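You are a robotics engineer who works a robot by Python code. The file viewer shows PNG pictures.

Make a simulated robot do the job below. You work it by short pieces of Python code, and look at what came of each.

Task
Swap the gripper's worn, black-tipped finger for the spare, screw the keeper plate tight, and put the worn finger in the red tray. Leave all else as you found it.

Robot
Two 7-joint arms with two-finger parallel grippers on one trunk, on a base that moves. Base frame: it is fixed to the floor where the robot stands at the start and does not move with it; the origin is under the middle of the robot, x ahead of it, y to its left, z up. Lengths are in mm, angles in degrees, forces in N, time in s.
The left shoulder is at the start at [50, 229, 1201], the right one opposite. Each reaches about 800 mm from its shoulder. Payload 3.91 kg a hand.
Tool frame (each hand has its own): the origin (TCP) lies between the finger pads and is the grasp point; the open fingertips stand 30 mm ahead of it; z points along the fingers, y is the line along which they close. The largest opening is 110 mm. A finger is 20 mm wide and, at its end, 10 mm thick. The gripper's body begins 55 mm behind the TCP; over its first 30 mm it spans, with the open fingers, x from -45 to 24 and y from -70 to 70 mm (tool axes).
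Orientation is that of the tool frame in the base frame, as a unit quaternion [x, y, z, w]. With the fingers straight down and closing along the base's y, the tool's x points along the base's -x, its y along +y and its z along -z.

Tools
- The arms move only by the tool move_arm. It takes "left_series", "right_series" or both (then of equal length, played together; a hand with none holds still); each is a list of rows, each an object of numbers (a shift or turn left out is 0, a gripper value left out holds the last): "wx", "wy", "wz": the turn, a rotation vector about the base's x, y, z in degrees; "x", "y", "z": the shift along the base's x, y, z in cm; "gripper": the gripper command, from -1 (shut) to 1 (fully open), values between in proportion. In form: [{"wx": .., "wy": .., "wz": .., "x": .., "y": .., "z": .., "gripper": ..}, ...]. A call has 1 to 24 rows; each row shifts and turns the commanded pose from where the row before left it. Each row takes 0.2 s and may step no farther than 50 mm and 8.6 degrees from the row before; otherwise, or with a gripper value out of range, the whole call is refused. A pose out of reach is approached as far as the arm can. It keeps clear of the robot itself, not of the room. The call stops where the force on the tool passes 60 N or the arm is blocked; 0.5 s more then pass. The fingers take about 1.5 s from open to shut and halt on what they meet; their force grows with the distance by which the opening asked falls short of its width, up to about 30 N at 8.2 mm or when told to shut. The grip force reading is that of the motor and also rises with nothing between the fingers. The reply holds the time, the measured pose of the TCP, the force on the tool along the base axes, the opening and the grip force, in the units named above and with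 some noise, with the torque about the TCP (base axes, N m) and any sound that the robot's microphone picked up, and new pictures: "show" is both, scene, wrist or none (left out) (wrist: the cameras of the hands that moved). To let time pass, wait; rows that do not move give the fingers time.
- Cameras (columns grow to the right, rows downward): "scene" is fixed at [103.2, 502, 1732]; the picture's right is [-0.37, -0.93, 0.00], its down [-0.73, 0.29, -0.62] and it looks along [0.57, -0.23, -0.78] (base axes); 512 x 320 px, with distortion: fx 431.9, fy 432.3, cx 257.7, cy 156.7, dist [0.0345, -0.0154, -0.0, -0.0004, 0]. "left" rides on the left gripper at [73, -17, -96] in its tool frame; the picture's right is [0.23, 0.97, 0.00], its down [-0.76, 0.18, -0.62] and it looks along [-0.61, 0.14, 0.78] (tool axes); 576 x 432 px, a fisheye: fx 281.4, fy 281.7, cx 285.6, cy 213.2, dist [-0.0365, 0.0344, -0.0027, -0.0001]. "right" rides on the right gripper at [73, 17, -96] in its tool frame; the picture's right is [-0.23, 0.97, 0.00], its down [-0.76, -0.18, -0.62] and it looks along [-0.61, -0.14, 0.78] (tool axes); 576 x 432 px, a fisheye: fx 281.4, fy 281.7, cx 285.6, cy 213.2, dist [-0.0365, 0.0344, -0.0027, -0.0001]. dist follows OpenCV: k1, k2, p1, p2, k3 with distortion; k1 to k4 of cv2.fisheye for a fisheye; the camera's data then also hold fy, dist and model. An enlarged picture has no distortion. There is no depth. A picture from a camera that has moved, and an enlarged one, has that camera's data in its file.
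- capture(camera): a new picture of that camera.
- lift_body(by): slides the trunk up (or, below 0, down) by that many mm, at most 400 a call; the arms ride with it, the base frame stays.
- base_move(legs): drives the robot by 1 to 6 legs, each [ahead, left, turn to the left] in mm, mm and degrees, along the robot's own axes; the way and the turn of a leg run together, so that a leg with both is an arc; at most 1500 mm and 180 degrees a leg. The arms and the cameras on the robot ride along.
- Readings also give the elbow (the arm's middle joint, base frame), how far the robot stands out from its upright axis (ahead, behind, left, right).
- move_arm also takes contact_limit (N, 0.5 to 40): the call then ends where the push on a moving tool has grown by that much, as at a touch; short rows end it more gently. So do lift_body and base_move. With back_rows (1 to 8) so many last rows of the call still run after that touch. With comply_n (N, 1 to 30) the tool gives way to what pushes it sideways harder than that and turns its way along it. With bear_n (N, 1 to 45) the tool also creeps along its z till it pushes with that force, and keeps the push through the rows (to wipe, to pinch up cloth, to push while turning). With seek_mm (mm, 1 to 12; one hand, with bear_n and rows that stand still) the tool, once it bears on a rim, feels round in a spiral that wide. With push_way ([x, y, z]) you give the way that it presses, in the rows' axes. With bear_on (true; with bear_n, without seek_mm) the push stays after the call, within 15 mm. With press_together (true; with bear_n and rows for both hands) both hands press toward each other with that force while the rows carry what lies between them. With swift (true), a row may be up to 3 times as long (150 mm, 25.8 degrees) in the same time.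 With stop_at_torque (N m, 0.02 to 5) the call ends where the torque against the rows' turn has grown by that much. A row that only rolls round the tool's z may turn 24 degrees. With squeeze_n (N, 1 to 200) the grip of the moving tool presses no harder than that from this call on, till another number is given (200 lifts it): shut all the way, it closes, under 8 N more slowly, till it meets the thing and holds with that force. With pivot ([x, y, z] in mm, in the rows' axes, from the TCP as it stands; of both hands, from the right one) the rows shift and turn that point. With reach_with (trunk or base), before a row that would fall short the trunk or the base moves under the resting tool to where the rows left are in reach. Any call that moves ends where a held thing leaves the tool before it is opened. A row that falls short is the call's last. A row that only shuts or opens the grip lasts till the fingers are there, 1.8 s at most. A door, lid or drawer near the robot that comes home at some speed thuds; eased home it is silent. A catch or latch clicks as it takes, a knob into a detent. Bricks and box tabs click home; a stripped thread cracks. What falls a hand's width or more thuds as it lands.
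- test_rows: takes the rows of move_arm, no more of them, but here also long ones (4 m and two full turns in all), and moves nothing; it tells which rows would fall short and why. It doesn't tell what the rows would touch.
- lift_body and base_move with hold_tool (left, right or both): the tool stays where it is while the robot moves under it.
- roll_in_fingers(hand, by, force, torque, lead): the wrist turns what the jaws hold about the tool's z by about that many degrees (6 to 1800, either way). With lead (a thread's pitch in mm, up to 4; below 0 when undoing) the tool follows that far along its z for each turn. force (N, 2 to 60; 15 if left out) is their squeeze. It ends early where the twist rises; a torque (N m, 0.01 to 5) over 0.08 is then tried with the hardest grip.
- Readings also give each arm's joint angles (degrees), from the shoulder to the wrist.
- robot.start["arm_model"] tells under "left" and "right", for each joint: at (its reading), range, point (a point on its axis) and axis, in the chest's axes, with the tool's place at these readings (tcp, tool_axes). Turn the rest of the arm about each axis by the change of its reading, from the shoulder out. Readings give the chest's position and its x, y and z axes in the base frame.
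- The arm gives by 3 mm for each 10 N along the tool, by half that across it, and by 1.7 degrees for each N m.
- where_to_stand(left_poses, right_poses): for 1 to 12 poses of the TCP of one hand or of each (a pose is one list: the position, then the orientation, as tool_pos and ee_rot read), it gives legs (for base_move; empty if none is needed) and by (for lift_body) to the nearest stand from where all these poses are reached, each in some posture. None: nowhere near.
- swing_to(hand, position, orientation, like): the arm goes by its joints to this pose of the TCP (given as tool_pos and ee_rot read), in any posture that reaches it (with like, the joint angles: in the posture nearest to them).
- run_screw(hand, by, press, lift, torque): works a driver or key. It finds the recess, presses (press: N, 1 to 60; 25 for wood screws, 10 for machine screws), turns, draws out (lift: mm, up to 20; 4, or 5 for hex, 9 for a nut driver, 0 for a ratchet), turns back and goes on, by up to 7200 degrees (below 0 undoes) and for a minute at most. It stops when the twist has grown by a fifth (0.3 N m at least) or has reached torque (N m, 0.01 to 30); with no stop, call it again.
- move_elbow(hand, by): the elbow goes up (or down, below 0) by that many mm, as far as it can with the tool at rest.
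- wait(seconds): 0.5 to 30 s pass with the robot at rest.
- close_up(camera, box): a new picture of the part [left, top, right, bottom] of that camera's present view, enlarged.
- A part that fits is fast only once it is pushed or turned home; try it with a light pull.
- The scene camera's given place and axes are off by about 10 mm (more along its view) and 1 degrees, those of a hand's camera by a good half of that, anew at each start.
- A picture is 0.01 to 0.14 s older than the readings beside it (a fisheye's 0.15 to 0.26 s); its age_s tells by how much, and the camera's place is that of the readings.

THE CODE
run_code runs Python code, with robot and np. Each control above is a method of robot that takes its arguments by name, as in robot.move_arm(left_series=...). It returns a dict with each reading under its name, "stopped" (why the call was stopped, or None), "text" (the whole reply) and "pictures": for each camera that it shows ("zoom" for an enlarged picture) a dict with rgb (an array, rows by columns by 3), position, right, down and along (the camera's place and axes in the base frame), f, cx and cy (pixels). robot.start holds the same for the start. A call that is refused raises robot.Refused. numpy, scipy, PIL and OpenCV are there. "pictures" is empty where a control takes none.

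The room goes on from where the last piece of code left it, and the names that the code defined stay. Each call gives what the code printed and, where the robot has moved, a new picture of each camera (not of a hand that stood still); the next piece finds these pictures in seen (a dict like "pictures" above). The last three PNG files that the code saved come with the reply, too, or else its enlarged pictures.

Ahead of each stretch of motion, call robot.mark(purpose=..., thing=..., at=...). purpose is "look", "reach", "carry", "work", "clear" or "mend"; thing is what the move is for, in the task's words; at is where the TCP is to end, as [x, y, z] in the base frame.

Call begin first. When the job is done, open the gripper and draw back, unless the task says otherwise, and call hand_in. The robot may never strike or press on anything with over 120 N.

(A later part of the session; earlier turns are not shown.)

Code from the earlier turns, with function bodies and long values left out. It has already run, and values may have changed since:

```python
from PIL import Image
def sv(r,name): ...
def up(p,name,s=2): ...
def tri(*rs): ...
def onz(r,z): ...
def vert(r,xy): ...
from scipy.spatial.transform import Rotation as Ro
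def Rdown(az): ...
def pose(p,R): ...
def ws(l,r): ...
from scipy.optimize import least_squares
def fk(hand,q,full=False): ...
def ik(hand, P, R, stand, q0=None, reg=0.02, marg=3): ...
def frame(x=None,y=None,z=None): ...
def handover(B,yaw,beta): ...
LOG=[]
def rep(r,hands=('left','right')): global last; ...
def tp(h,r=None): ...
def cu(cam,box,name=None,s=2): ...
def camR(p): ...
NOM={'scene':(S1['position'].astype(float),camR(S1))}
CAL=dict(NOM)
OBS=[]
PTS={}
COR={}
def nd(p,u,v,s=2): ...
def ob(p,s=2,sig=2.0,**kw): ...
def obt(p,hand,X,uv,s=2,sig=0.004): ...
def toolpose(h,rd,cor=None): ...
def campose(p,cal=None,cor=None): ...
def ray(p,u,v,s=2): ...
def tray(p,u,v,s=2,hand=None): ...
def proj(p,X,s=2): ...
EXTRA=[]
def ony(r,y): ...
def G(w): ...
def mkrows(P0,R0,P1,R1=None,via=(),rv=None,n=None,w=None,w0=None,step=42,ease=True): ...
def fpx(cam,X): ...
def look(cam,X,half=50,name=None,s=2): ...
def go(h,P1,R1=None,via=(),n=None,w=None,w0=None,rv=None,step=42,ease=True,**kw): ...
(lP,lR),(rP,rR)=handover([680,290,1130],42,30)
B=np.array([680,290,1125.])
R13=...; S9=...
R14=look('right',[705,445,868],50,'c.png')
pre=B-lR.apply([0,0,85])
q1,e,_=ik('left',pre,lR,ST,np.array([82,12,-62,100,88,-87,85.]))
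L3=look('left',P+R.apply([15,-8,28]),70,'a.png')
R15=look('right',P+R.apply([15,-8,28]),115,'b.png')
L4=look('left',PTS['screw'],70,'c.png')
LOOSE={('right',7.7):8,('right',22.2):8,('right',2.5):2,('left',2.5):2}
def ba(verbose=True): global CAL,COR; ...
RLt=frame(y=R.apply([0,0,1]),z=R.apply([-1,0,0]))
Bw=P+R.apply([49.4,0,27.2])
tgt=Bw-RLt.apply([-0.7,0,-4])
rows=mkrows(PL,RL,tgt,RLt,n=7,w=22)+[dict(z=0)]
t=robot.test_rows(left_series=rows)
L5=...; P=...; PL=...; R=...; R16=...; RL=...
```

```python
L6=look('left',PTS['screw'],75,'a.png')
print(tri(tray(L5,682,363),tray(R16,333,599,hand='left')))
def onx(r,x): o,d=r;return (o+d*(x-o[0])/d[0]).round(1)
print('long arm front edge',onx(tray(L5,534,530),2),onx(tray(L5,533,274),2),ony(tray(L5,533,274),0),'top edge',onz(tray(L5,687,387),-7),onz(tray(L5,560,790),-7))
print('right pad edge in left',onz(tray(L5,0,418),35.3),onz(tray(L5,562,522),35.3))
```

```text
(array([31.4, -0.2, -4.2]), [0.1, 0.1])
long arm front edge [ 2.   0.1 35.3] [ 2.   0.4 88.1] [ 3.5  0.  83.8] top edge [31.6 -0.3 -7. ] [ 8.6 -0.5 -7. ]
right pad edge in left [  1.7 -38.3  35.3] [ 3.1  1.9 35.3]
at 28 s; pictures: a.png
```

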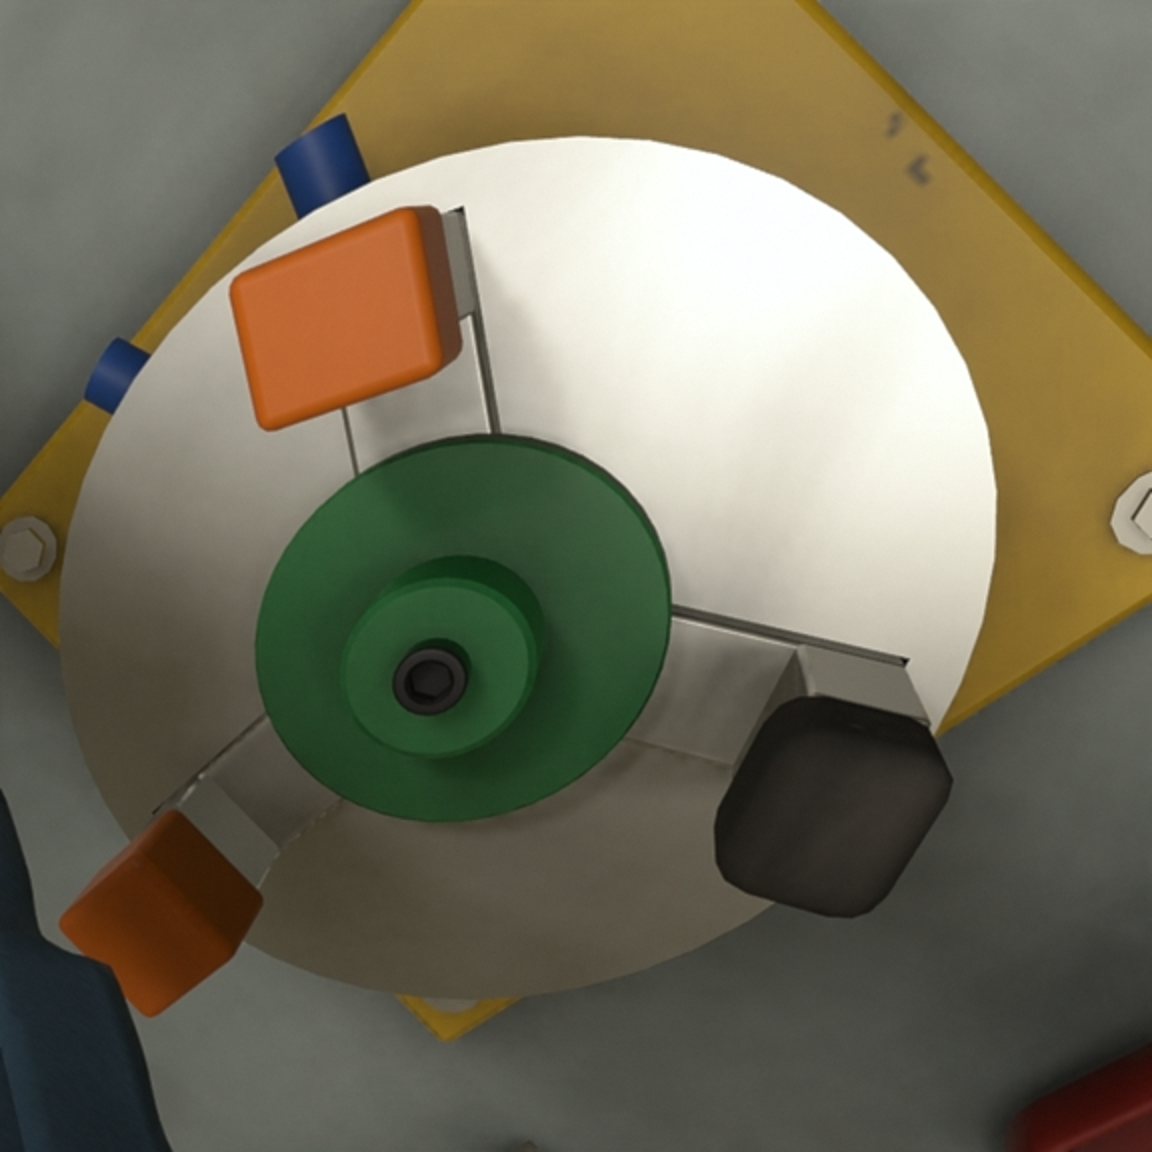

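```python
ob(L6,screw=(430,680),pB=(465,206),pW1=(909,660))
L7=look('left',PTS['screw'],14)
im=np.clip(L7['rgb'].astype(float)*2.5,0,255).astype(np.uint8);Image.fromarray(im).save('b.png')
HO=LOG[-1]
r=rep(robot.move_arm(left_series=[dict(gripper=-1)]))
if r['left_gripper_width']>2.5 and r['left_grasp_force']>20:
    robot.mark(purpose='clear',thing='hex key',at=[780,180,1085])
    r=rep(robot.move_arm(right_series=[dict(gripper=G(20))]))
PL,RL=tp('left')
L8=look('left',PL+RL.apply([10,0,11]),80,'a.png')
```

```text
t 28.3 stopped: None chest [328.9, 88.6, 1201.5]
  left [682.0, 287.9, 1123.1] [-0.346, 0.901, -0.243, 0.095] F [0.7, 0.1, -0.1] M [0.04, 0.05, 0.0] w 4.5 g 30.1 q [92.4, 15.4, -76.8, 100.2, 97.2, -73.0, 84.9]
  right [713.7, 254.1, 1097.7] [0.351, 0.791, 0.202, -0.458] F [0.4, 0.2, -0.7] M [-0.02, -0.01, 0.04] w 4.7 g 30.1 q [77.5, 68.9, -77.0, 117.1, -46.2, 52.0, -57.7]
  extra {'left_mean force': [0.01, 0.19, -0.34], 'right_mean force': [0.26, -0.09, -0.03], "left joints allow a turn about the tool's z of": [250.0, -90.0]}
t 28.9 stopped: None chest [328.9, 88.6, 1201.5]
  left [682.1, 287.7, 1123.3] [-0.346, 0.901, -0.243, 0.096] F [-0.4, 0.8, 0.0] M [-0.02, -0.02, 0.0] w 4.5 g 30.1 q [92.4, 15.4, -76.8, 100.2, 97.2, -73.0, 84.9]
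  right [713.7, 254.1, 1097.8] [0.351, 0.791, 0.202, -0.458] F [0.4, 0.1, -0.2] M [0.03, 0.03, -0.04] w 19.5 g 0.1 q [77.5, 68.9, -77.0, 117.1, -46.2, 52.0, -57.7]
  extra {'left_mean force': [-0.14, 0.22, -0.08], 'right_mean force': [0.24, -0.24, -0.23], "right joints allow a turn about the tool's z of": [260.0, -120.0]}
at 29 s; pictures: scene, right, left, b.png, a.png
```

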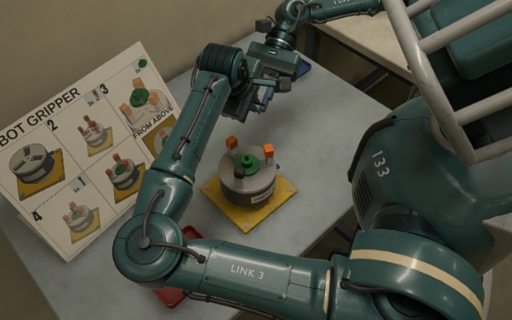

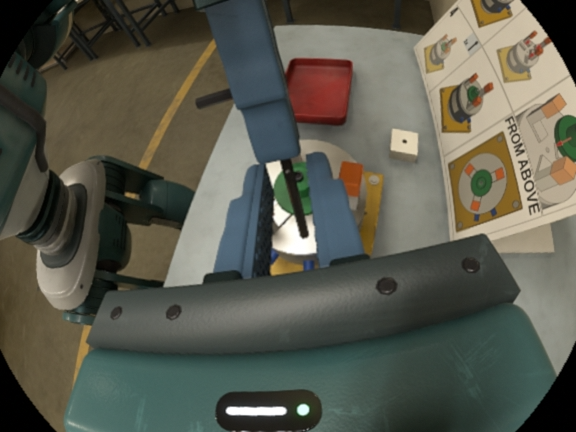

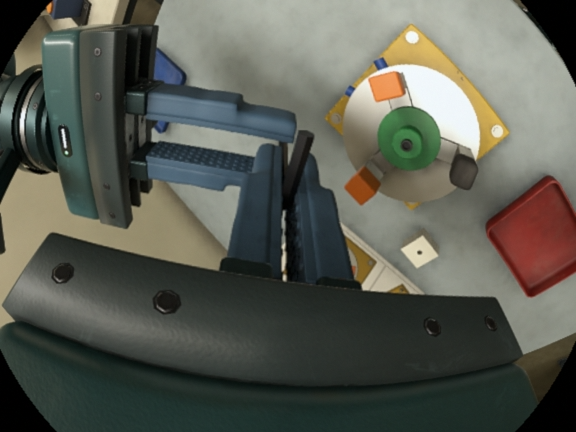

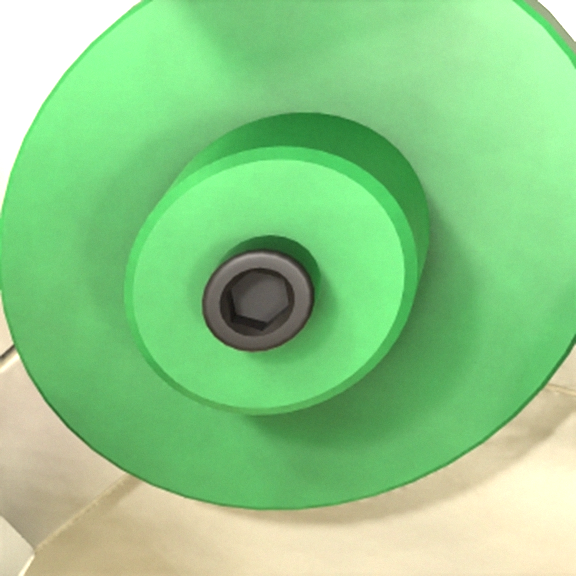

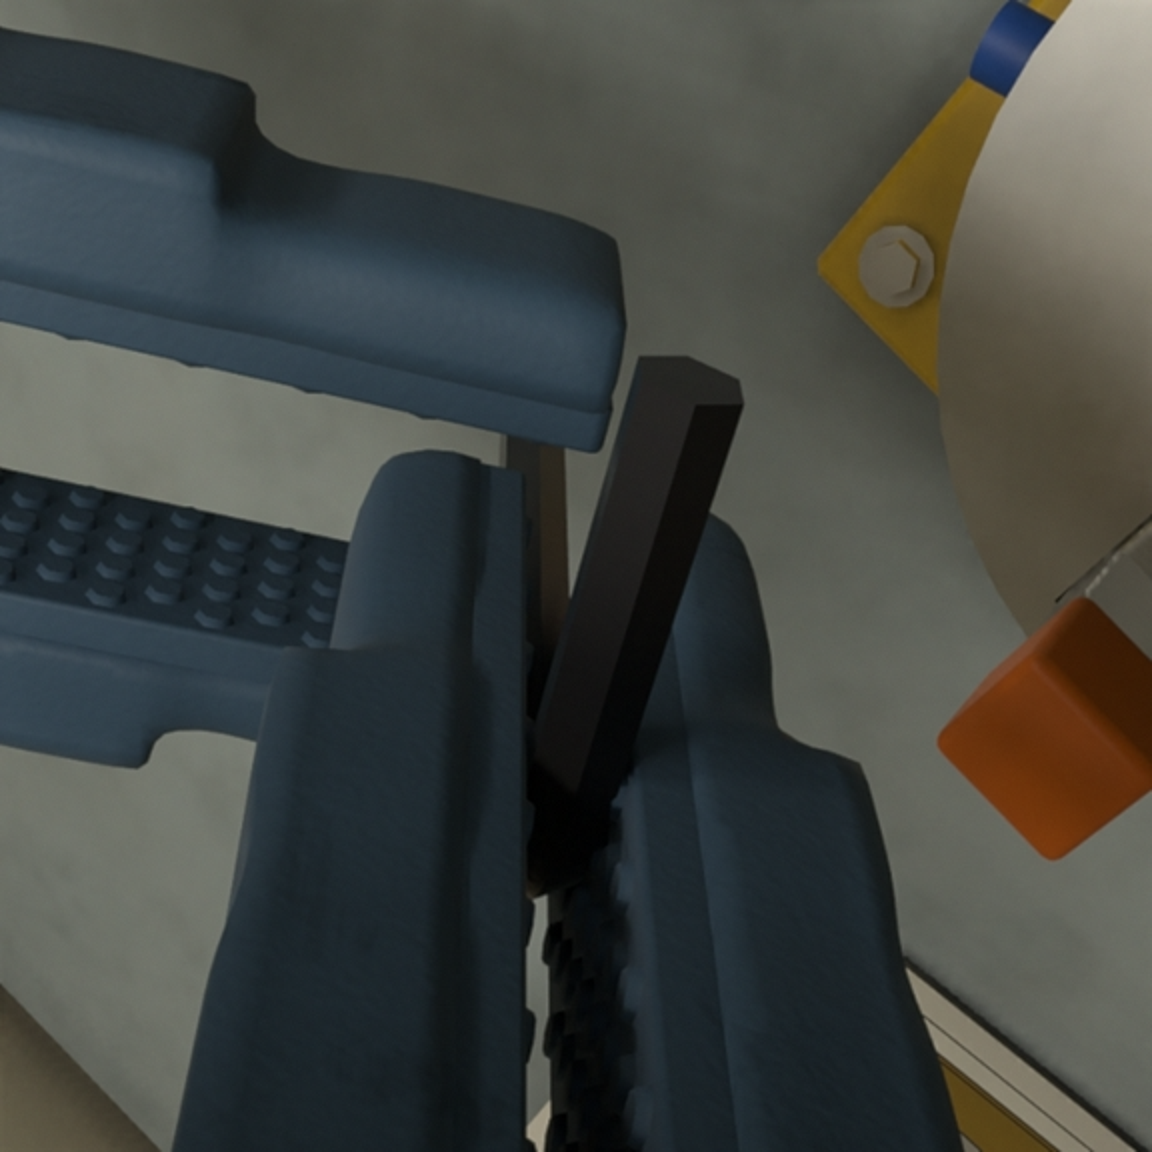

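```python
ob(L7,1,3,screw=(258,300.5))
R17=look('right',PL+RL.apply([0,0,65]),60,'c.png')
ba(['screw','pW1','pW2'])
SC=PTS['screw'].copy()
vs=np.array([onz(ray(L7,*uv,1),SC[2]) for uv in [(242,272),(279,268),(296,297),(275,329),(237,333),(220,305)]]);d=vs-vs.mean(0)
an=np.degrees(np.arctan2(d[:,1],d[:,0]));hexaz=np.degrees(np.angle(np.exp(6j*np.radians(an)).mean()))/6
print(an.round(1),np.linalg.norm(d,axis=1).round(2),hexaz)
RLs=Rdown(hexaz);tip=np.array([-0.8,0,86.5])
tg=SC+[0,0,9]-RLs.apply(tip)
PL,RL=tp('left');P,R=tp('right')
rowsR=mkrows(P,R,[780,180,1090],via=[P-R.apply([0,0,30])],n=6,w=45)+[dict(z=0)]*6
rowsL=[dict(z=0)]+mkrows(PL,RL,tg,RLs,n=10)+[dict(z=0)]
t=robot.test_rows(left_series=rowsL,right_series=rowsR);print(t['text'])
if 'every row' in t['text']:
    robot.mark(purpose='carry',thing='hex key to the keeper plate screw',at=[float(x) for x in tg])
    r=rep(robot.move_arm(left_series=rowsL,right_series=rowsR));print(tg)
    L9=look('left',SC+[0,0,5],40,'a.png');R18=look('right',SC+[0,0,20],55,'b.png')
```

```text
scene [ 3.8  9.2 -3.1 -2.3  4.1 21.8] +- [2.3 2.2 2.8 2.7 2.2 2.1]
left [-10.6   1.5   9.9  -2.   15.4  -0.4] +- [0.5 0.5 0.6 2.3 2.1 2.2]
right [-0.4 -2.7 -0.6  5.1  2.3 -1.1] +- [0.6 0.5 0.7 2.9 1.9 2.1]
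rms 0.56 []
pW1 [605.9 340.3 948.8] [0.6 0.5 0.9]
pW2 [618.8 355.7 948.8] [0.7 0.6 0.9]
screw [656.9 310.9 983. ] [0.6 0.4 1. ]
[ -84.  -140.9  161.4   98.5   38.   -17.1] [3.18 3.44 3.24 3.17 3.47 3.28] -20.708448662458185
every row is in reach
t 31.5 stopped: None chest [328.9, 88.5, 1202.0]
  left [657.7, 311.0, 1077.7] [0.181, 0.984, 0.002, -0.005] F [0.2, 0.2, -0.2] M [0.0, 0.0, 0.0] w 4.5 g 29.4 q [96.4, 5.1, -85.0, 91.4, 96.8, -95.9, 23.5]
  right [779.1, 179.2, 1090.7] [0.352, 0.791, 0.203, -0.457] F [0.4, -0.1, 0.1] M [-0.04, -0.01, 0.0] w 44.8 g 0.0 q [72.8, 80.3, -73.8, 109.8, -36.6, 64.7, -73.8]
  extra {"left joints allow a turn about the tool's z of": [190.0, -150.0], "right joints allow a turn about the tool's z of": [250.0, -100.0]}
[ 656.14195932  311.13812532 1078.48714353]
at 31 s; pictures: scene, right, left, c.png, a.png, b.png
```

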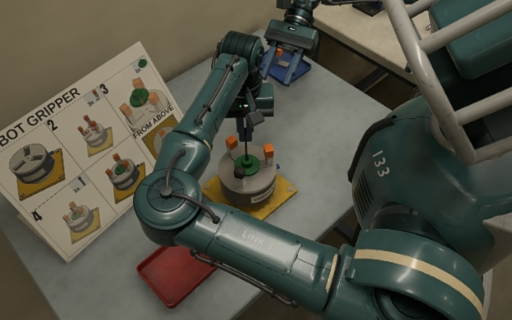

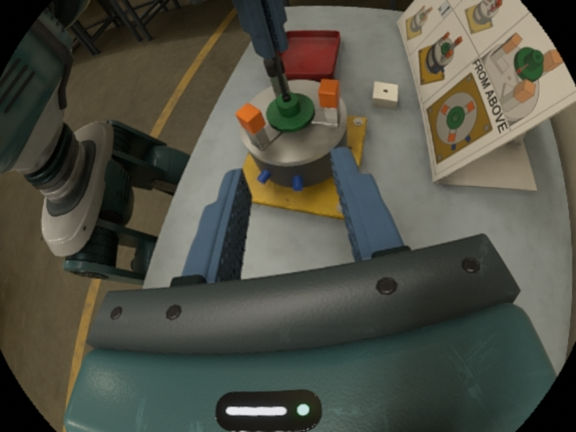

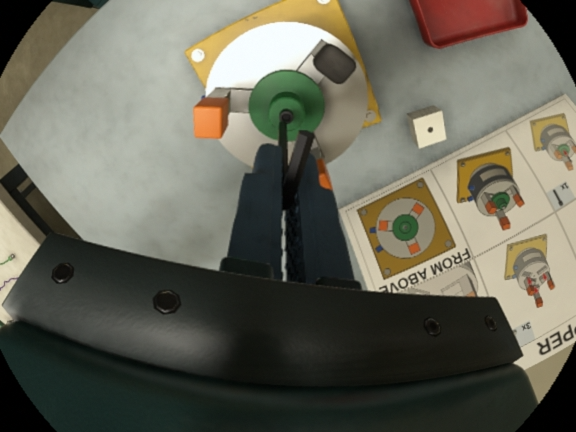

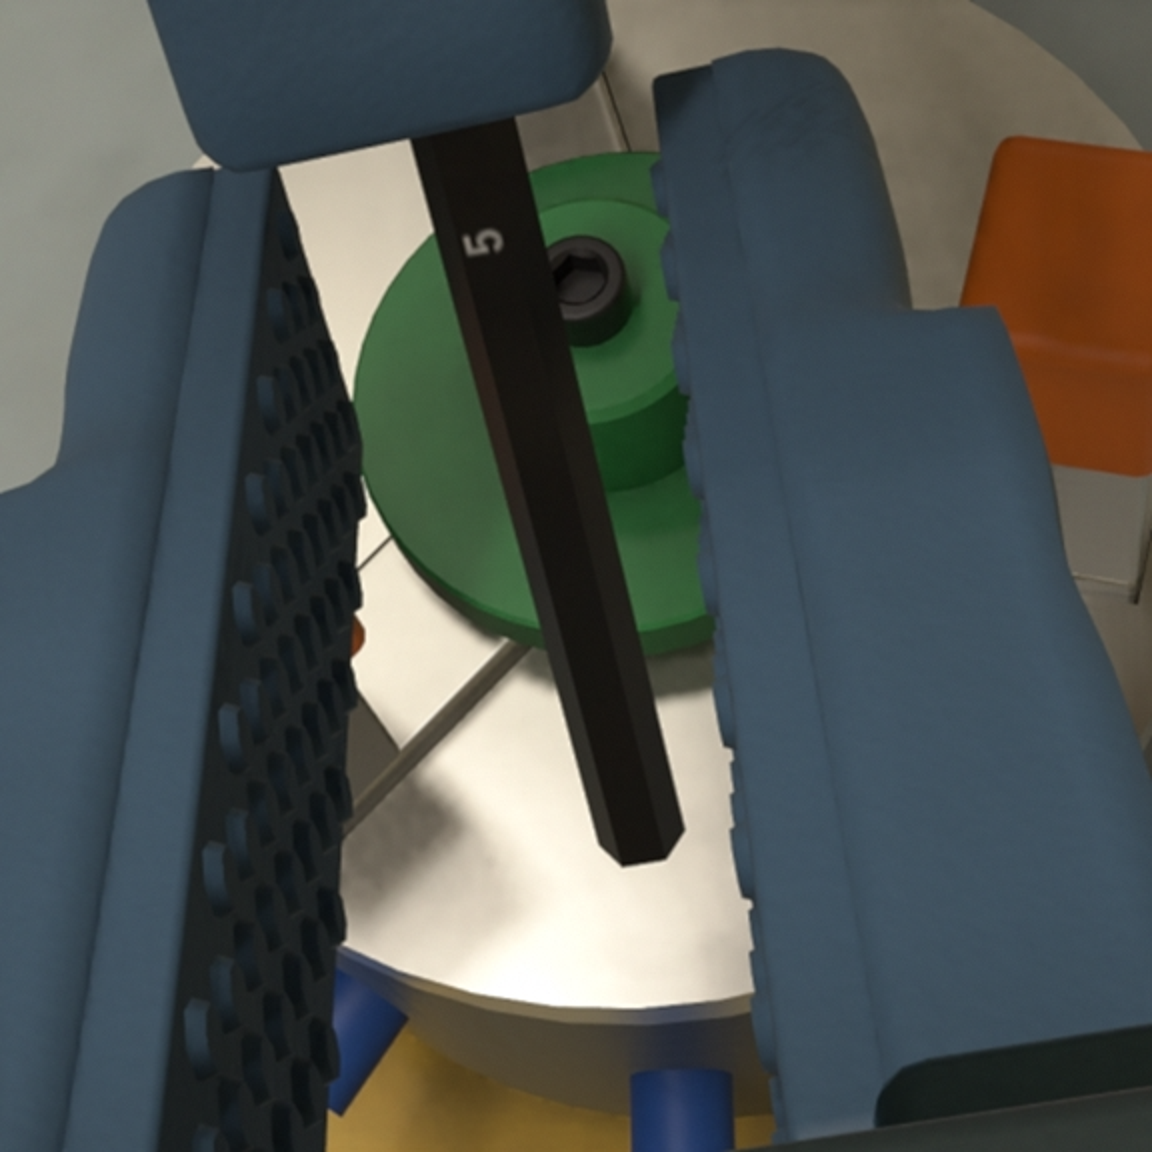

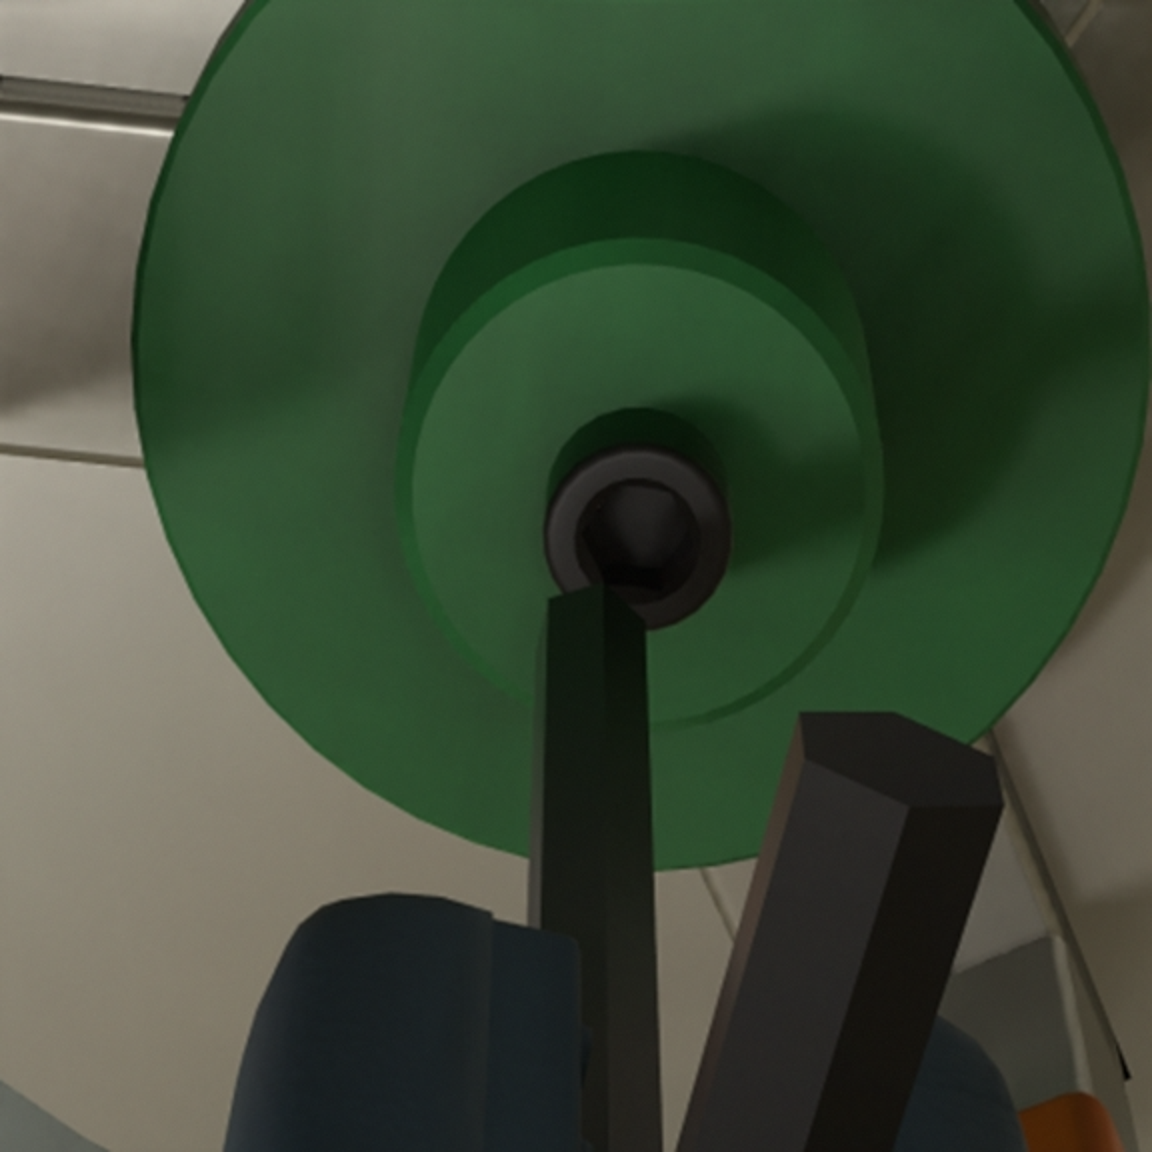

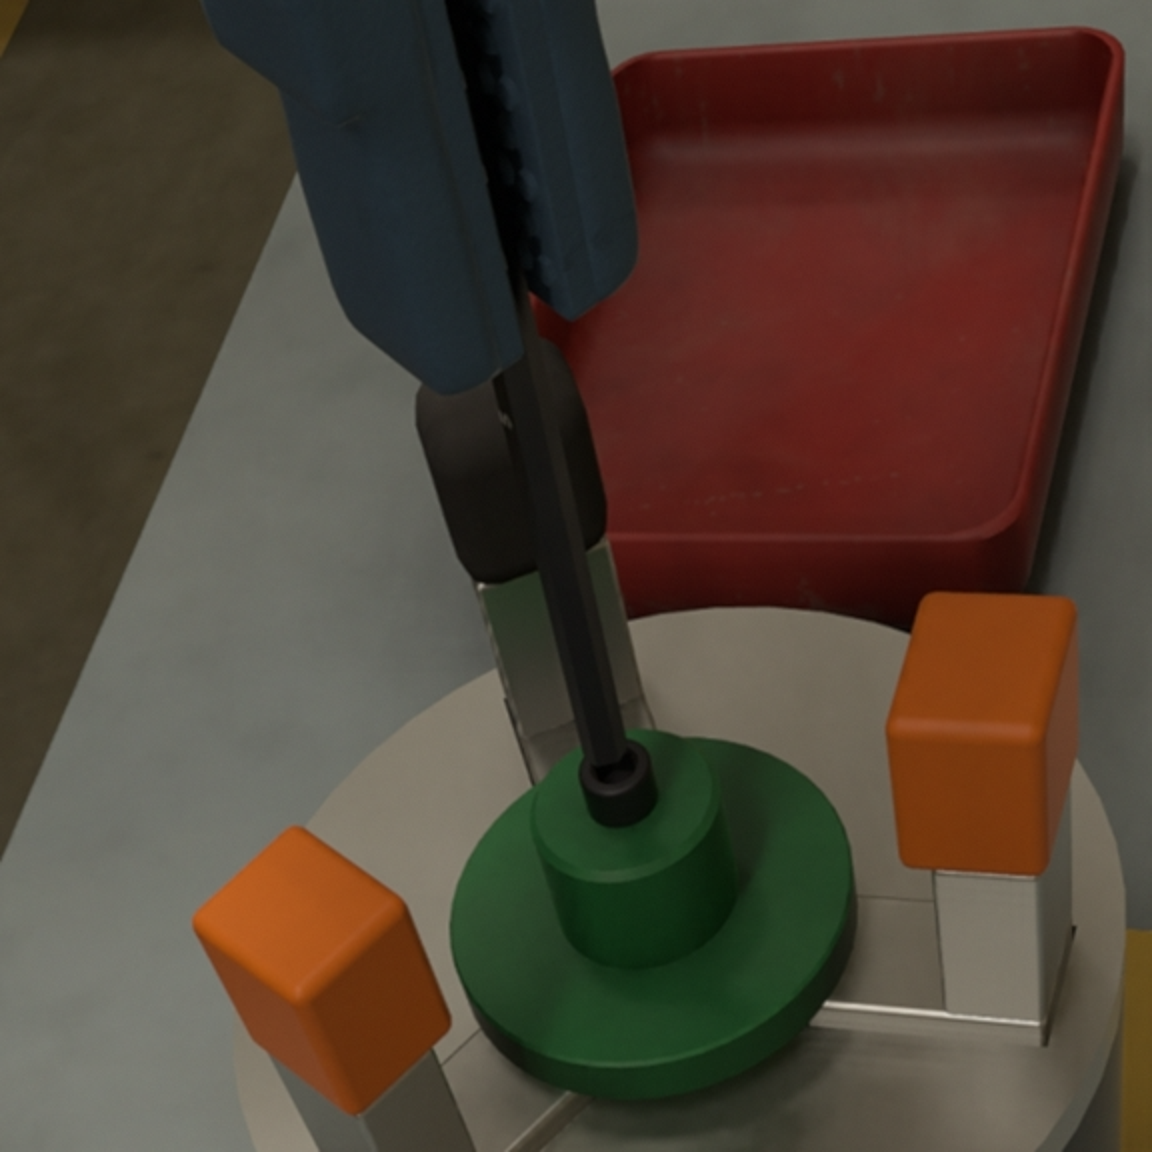

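```python
ob(R17,sig=3,L_tip=(641,836),screw=(580,277))
ob(L9,sig=3,L_tip=(591,638),screw=(638,538),pA=(1129,1080))
ob(R18,sig=2.5,L_tip=(606,751),screw=(617,769),pA=(1076,926),pW1=(503,699))
S10=look('scene',SC+[0,0,15],30,'a.png')
L10=look('left',SC+[0,0,-30],105,'b.png')
ba(['screw','L_tip'])
PL,RL=toolpose('left',last);print('tip-screw',(PL+RL.apply(PTS['L_tip'])-PTS['screw']).round(2),'z axis',RL.apply([0,0,1]).round(4))
print(ony(tray(R17,464,130,hand='left'),0),ony(tray(R17,641,836,hand='left'),0))
```

```text
scene [ 4.  10.4 -2.4 -2.8  4.9 22.8] +- [2.3 2.2 2.8 2.6 2.2 2. ]
left [-10.9   1.2   9.7  -1.7  17.7  -0.2] +- [0.5 0.5 0.6 2.1 2.  2.1]
right [-0.5 -2.6 -1.   6.8  1.9 -0.3] +- [0.5 0.4 0.6 2.3 1.7 1.9]
rms 0.68 []
L_tip [-1.   0.3 87.8] [0.4 0.3 0.7]
screw [656.4 311.7 983. ] [0.4 0.4 0.6]
('left', 31.5) [ 0.6 -2.3  0.  -0.2 -0.1  1. ]
('right', 31.5) [-0.2  0.   0.1  0.   0.6 -0.2]
tip-screw [ 2.14 -2.61  6.9 ] z axis [-0.009   0.0056 -0.9999]
[-1.5  0.  35.7] [-1.   0.  87.5]
at 31 s; pictures: a.png, b.png
```

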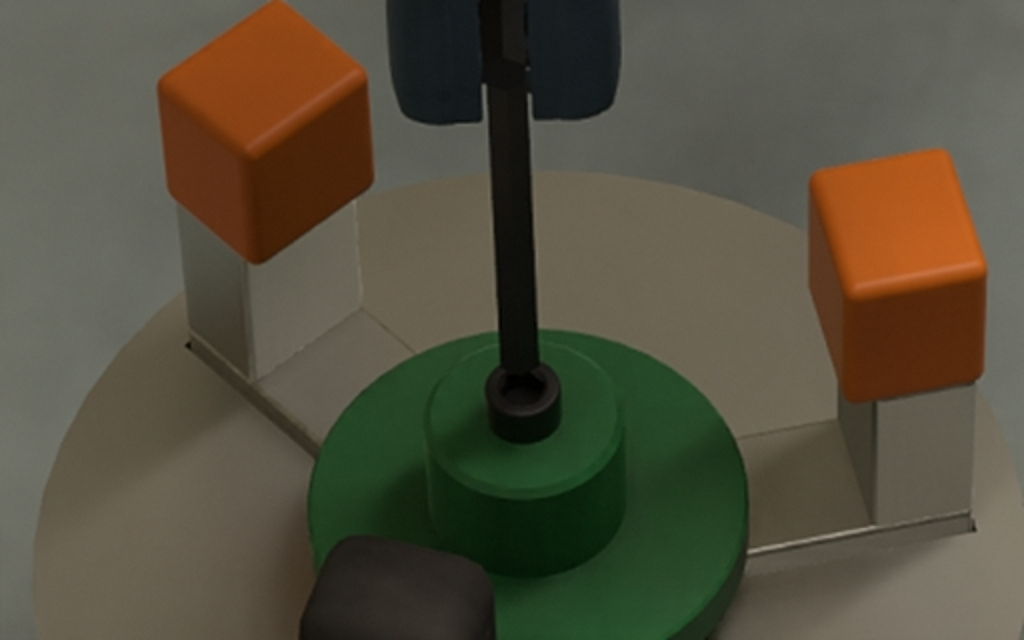

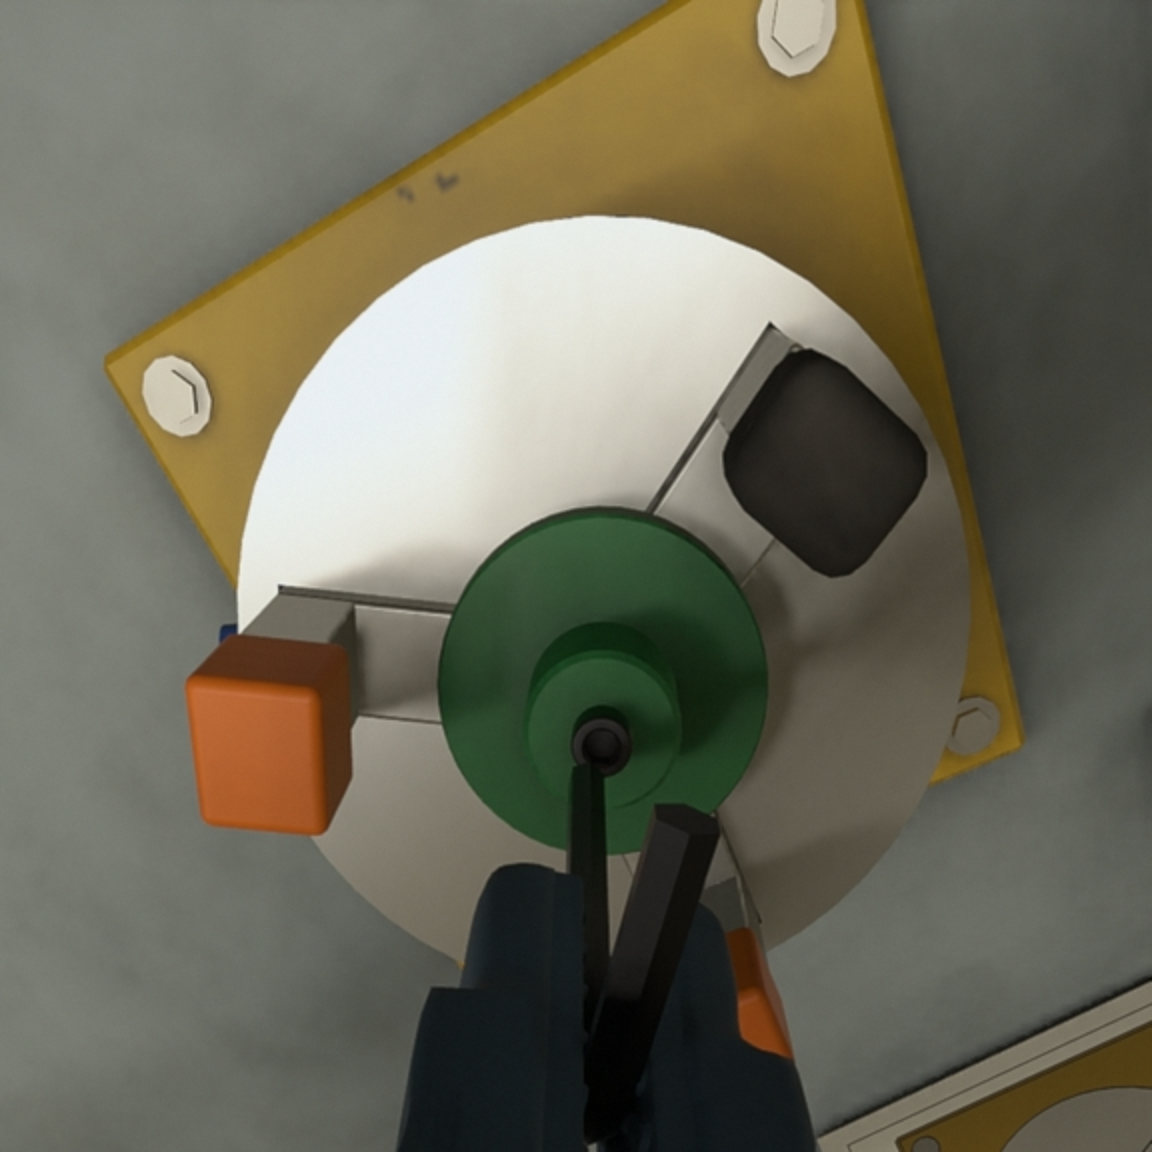

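```python
LOOSE[('left',31.5)]=8;LOOSE[('left',27.5)]=3;LOOSE[('left',25.7)]=3
r=rep(robot.wait(seconds=0.5))
def bright(p,name,g=2.0,s=2):
    im=Image.fromarray((255*(p['rgb']/255.)**(1/g)).astype(np.uint8));im.resize((im.width*s,im.height*s),Image.BICUBIC).save(name)
L11=look('left',SC+[0,0,-10],75);bright(L11,'a.png',1.5)
R19=look('right',SC+[0,0,5],20);bright(R19,'b.png',1.6,1)
S11=look('scene',SC+[0,0,5],12);bright(S11,'c.png',1.6)
```

```text
t 32.0 stopped: None chest [328.9, 88.6, 1202.0]
  left [657.9, 311.0, 1077.9] [0.179, 0.984, 0.001, -0.006] F [0.5, -0.4, 0.9] M [0.0, 0.01, 0.0] w 4.5 g 30.3 q [96.4, 5.1, -85.0, 91.4, 96.8, -95.9, 23.6]
  right [779.1, 179.3, 1090.7] [0.352, 0.791, 0.203, -0.457] F [0.5, -0.3, 0.3] M [-0.01, -0.01, 0.02] w 44.8 g 0.1 q [72.8, 80.3, -73.8, 109.8, -36.6, 64.7, -73.9]
  extra {'left_mean force': [0.01, 0.14, -0.37], 'right_mean force': [0.15, -0.15, 0.16]}
at 32 s; pictures: scene, a.png, b.png, c.png
```

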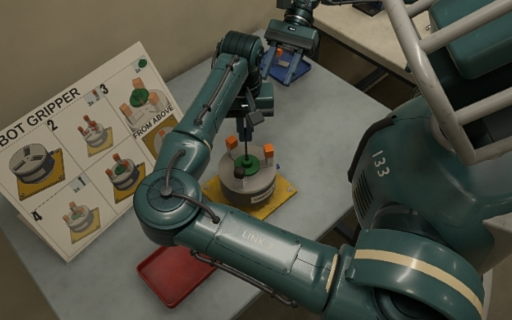

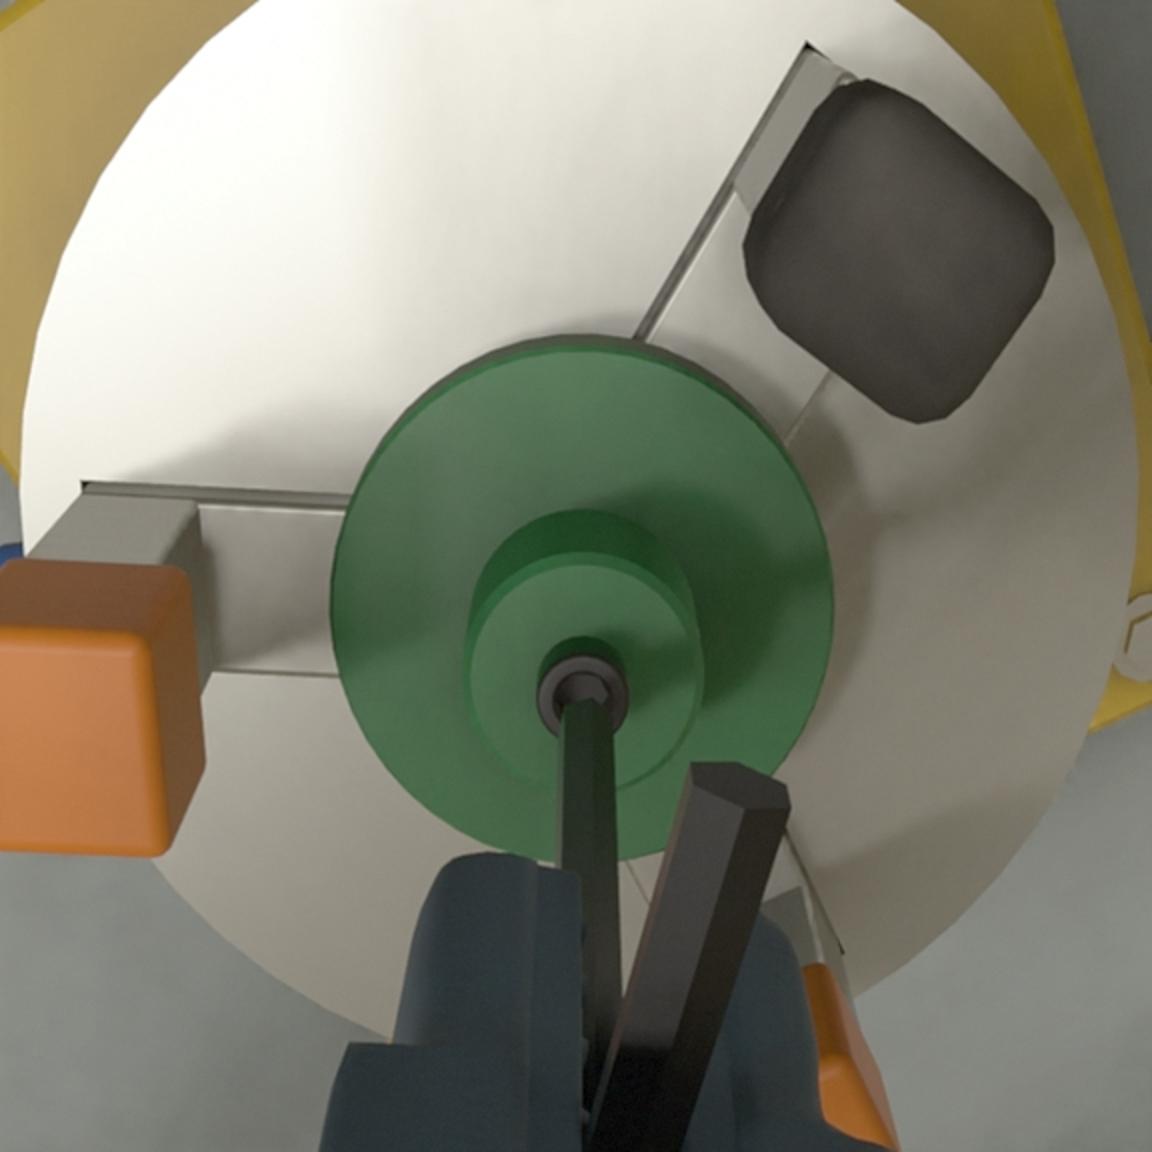

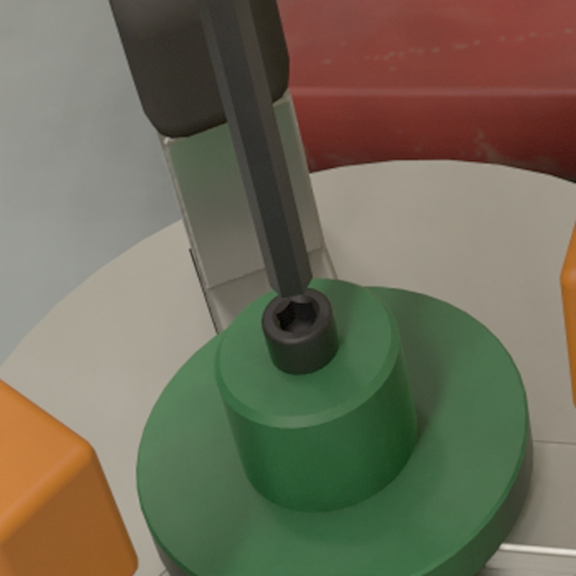

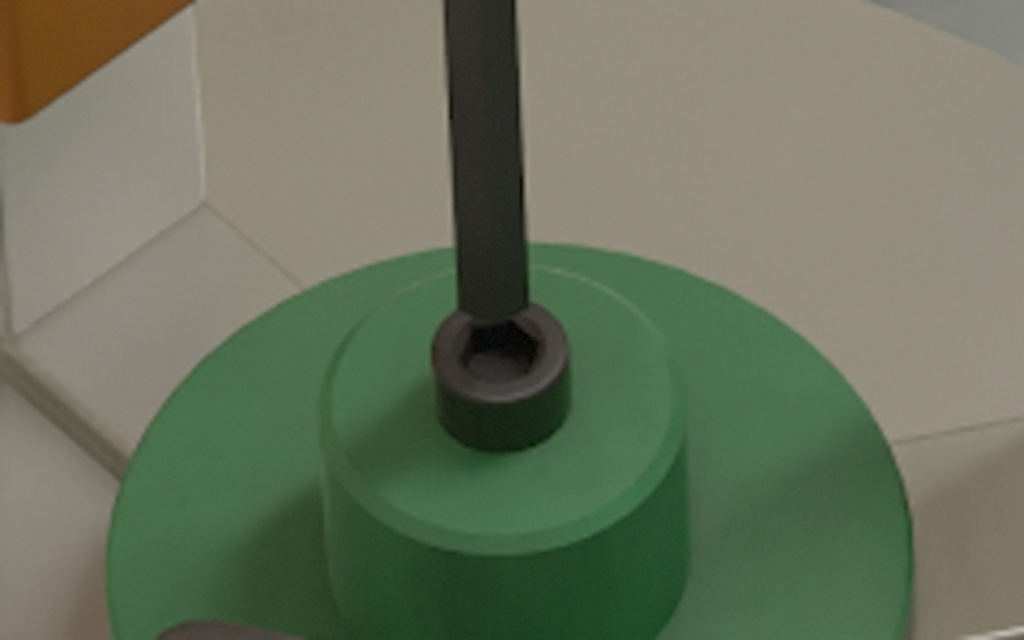

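```python
ob(L11,screw=(583,700),L_tip=(585,726),pW1=(807,41),pB=(81,480),pA=(843,955))
ob(R19,1,1.5,screw=(297,317),L_tip=(291,280),pW1=(189,249));ob(S11,screw=(501,351),L_tip=(494,294))
ba(['screw','L_tip','pW1','pW2','pA','pB'])
PL,RL=toolpose('left',last);off=(PL+RL.apply(PTS['L_tip'])-PTS['screw']).round(2);print('tip-screw',off,'z axis',RL.apply([0,0,1]).round(4))
SC=PTS['screw'].copy();KEY_OVER=LOG[-1]
if np.hypot(*off[:2])<1.5:
    robot.mark(purpose='work',thing='keeper plate screw',at=[float(PL[0]),float(PL[1]),float(PL[2]-8)])
    r=rep(robot.run_screw(hand='left',by=-1080,press=8,lift=5),['left']);print(r['text'][-700:])
    L12=look('left',SC+[0,0,10],60);bright(L12,'a.png',1.5,1)
    R20=look('right',SC+[0,0,5],20);bright(R20,'b.png',1.6,1)
    S12=look('scene',SC+[0,0,5],12);bright(S12,'c.png',1.6)
```

```text
scene [ 3.7  9.6 -3.7 -1.7  4.3 21.8] +- [2.2 2.  2.7 2.5 2.  2. ]
left [-10.5   1.5  10.   -2.   15.   -1.4] +- [0.5 0.5 0.6 2.3 2.1 2.2]
right [-0.4 -2.6 -0.9  5.6  1.7 -1.1] +- [0.5 0.4 0.6 2.1 1.7 1.9]
rms 0.54 []
L_tip [-0.7  0.  87.8] [0.3 0.3 0.6]
pA [707.6 340.1 948.9] [0.5 0.4 0.6]
pB [636.7 256.  948.9] [0.5 0.4 0.6]
pW1 [605.9 340.3 948.8] [0.5 0.4 0.6]
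pW2 [618.8 355.8 948.8] [0.6 0.6 0.6]
screw [656.7 311.  983.5] [0.4 0.4 0.5]
('left', 32.0) [-0.4  0.1 -0.1  0.   0.2 -0.3]
('right', 32.0) [-0.2  0.1  0.2  0.4  0.4  0. ]
tip-screw [0.43 0.21 6.51] z axis [-0.0116  0.0041 -0.9999]
t 87.7 stopped: None chest [327.6, 87.0, 1207.1]
  left [657.9, 309.7, 1077.2] [-0.626, 0.78, 0.0, -0.007] F [-0.6, -0.5, -0.4] M [0.01, -0.03, -0.02] w 4.5 g 30.3 q [86.8, 3.8, -75.7, 91.4, 87.9, -104.3, 121.9]
  extra {'turned': -738.0}
ripper_width: 4.5
left_grasp_force: 30.3
left_joint angles: [86.8, 3.8, -75.7, 91.4, 87.9, -104.3, 121.9]
left_elbow: [436.8, 499.7, 1197.2]
right_tool_pos: [779.0, 179.3, 1090.9]
right_ee_rot: [0.352, 0.791, 0.203, -0.457]
right_ft_force: [-1.1, 0.4, 0.2]
right_moment: [0.01, -0.02, 0.02]
right_gripper_width: 44.8
right_grasp_force: 0.0
right_joint angles: [71.7, 80.3, -73.7, 109.7, -36.8, 64.3, -74.7]
right_elbow: [774.2, -222.0, 1189.3]
trunk travel left (down, up): [-426.0, 77.0]
robot x, y, heading: [330.8, 87.0, 42.8]
stands out: [449.0, 295.0, 295.0, 593.0]
chest position: [327.6, 87.0, 1207.1]
chest axes: [[0.7355, 0.6776, 0.0], [-0.6776, 0.7355, 0.0], [0.0, 0.0, 1.0]]
turned: -738.0
at 88 s; pictures: scene, left, a.png, b.png, c.png
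```

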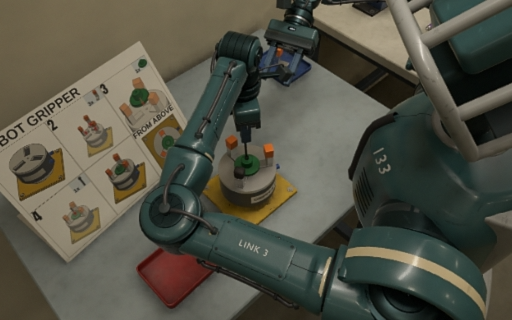

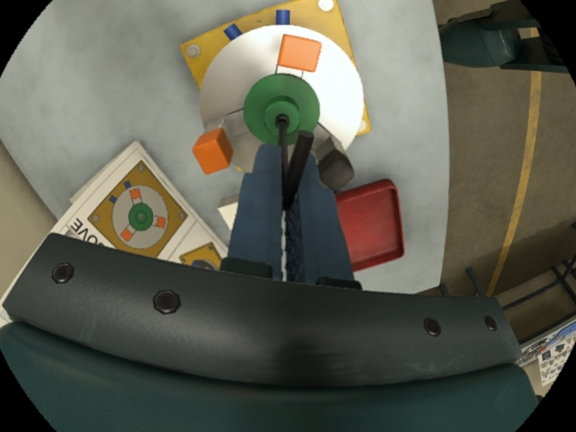

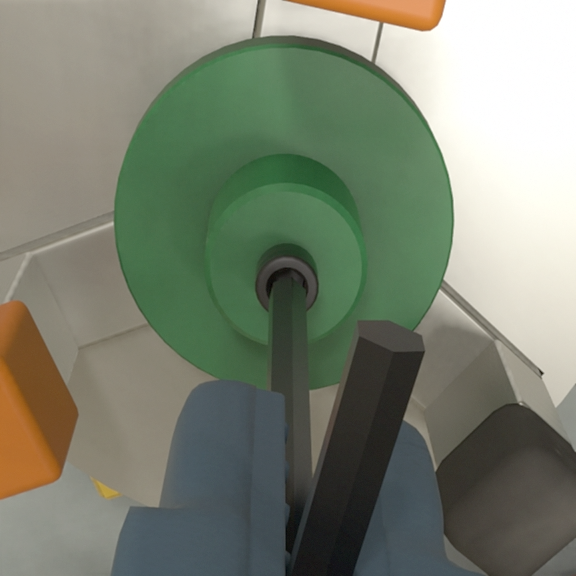

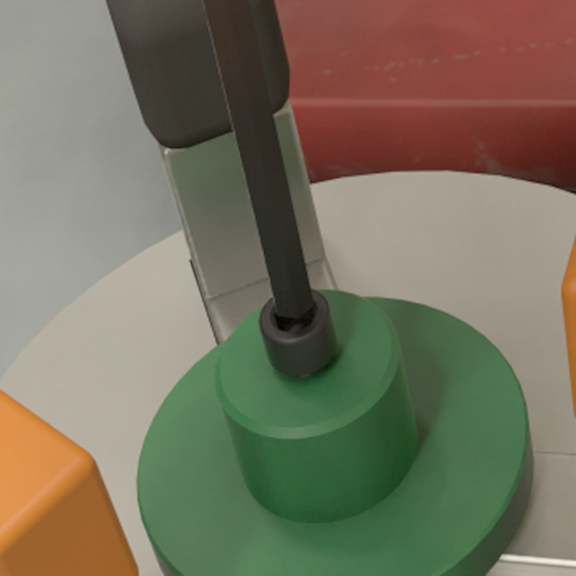

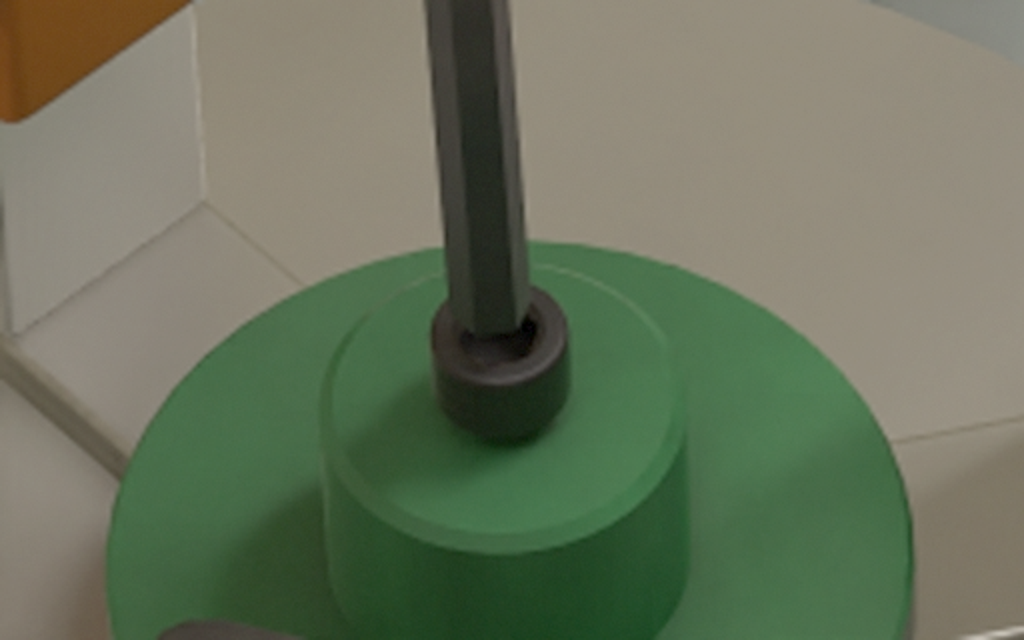

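```python
Bd=cu('scene',[66,172,96,196],'a.png')
Bd2=cu('scene',[128,54,158,76],'b.png')
R21=look('right',SC+[0,0,25],50);bright(R21,'c.png',1.6)
print('screw top',vert(ray(S12,500,335),SC[:2]),vert(ray(R20,295,317,1),SC[:2]))
print('tip',onz(tray(L12,287,292,1),87.5),'short end',onz(tray(L12,391,337,1),-4.2),'before',onz(tray(L11,740,785),-4.2))
```

```text
screw top [656.7 311.1 985.7] [656.8 311.1 985. ]
tip [-0.2 -0.2 87.5] short end [31.5 -0.2 -4.2] before [31.7 -0.3 -4.2]
at 88 s; pictures: a.png, b.png, c.png
```

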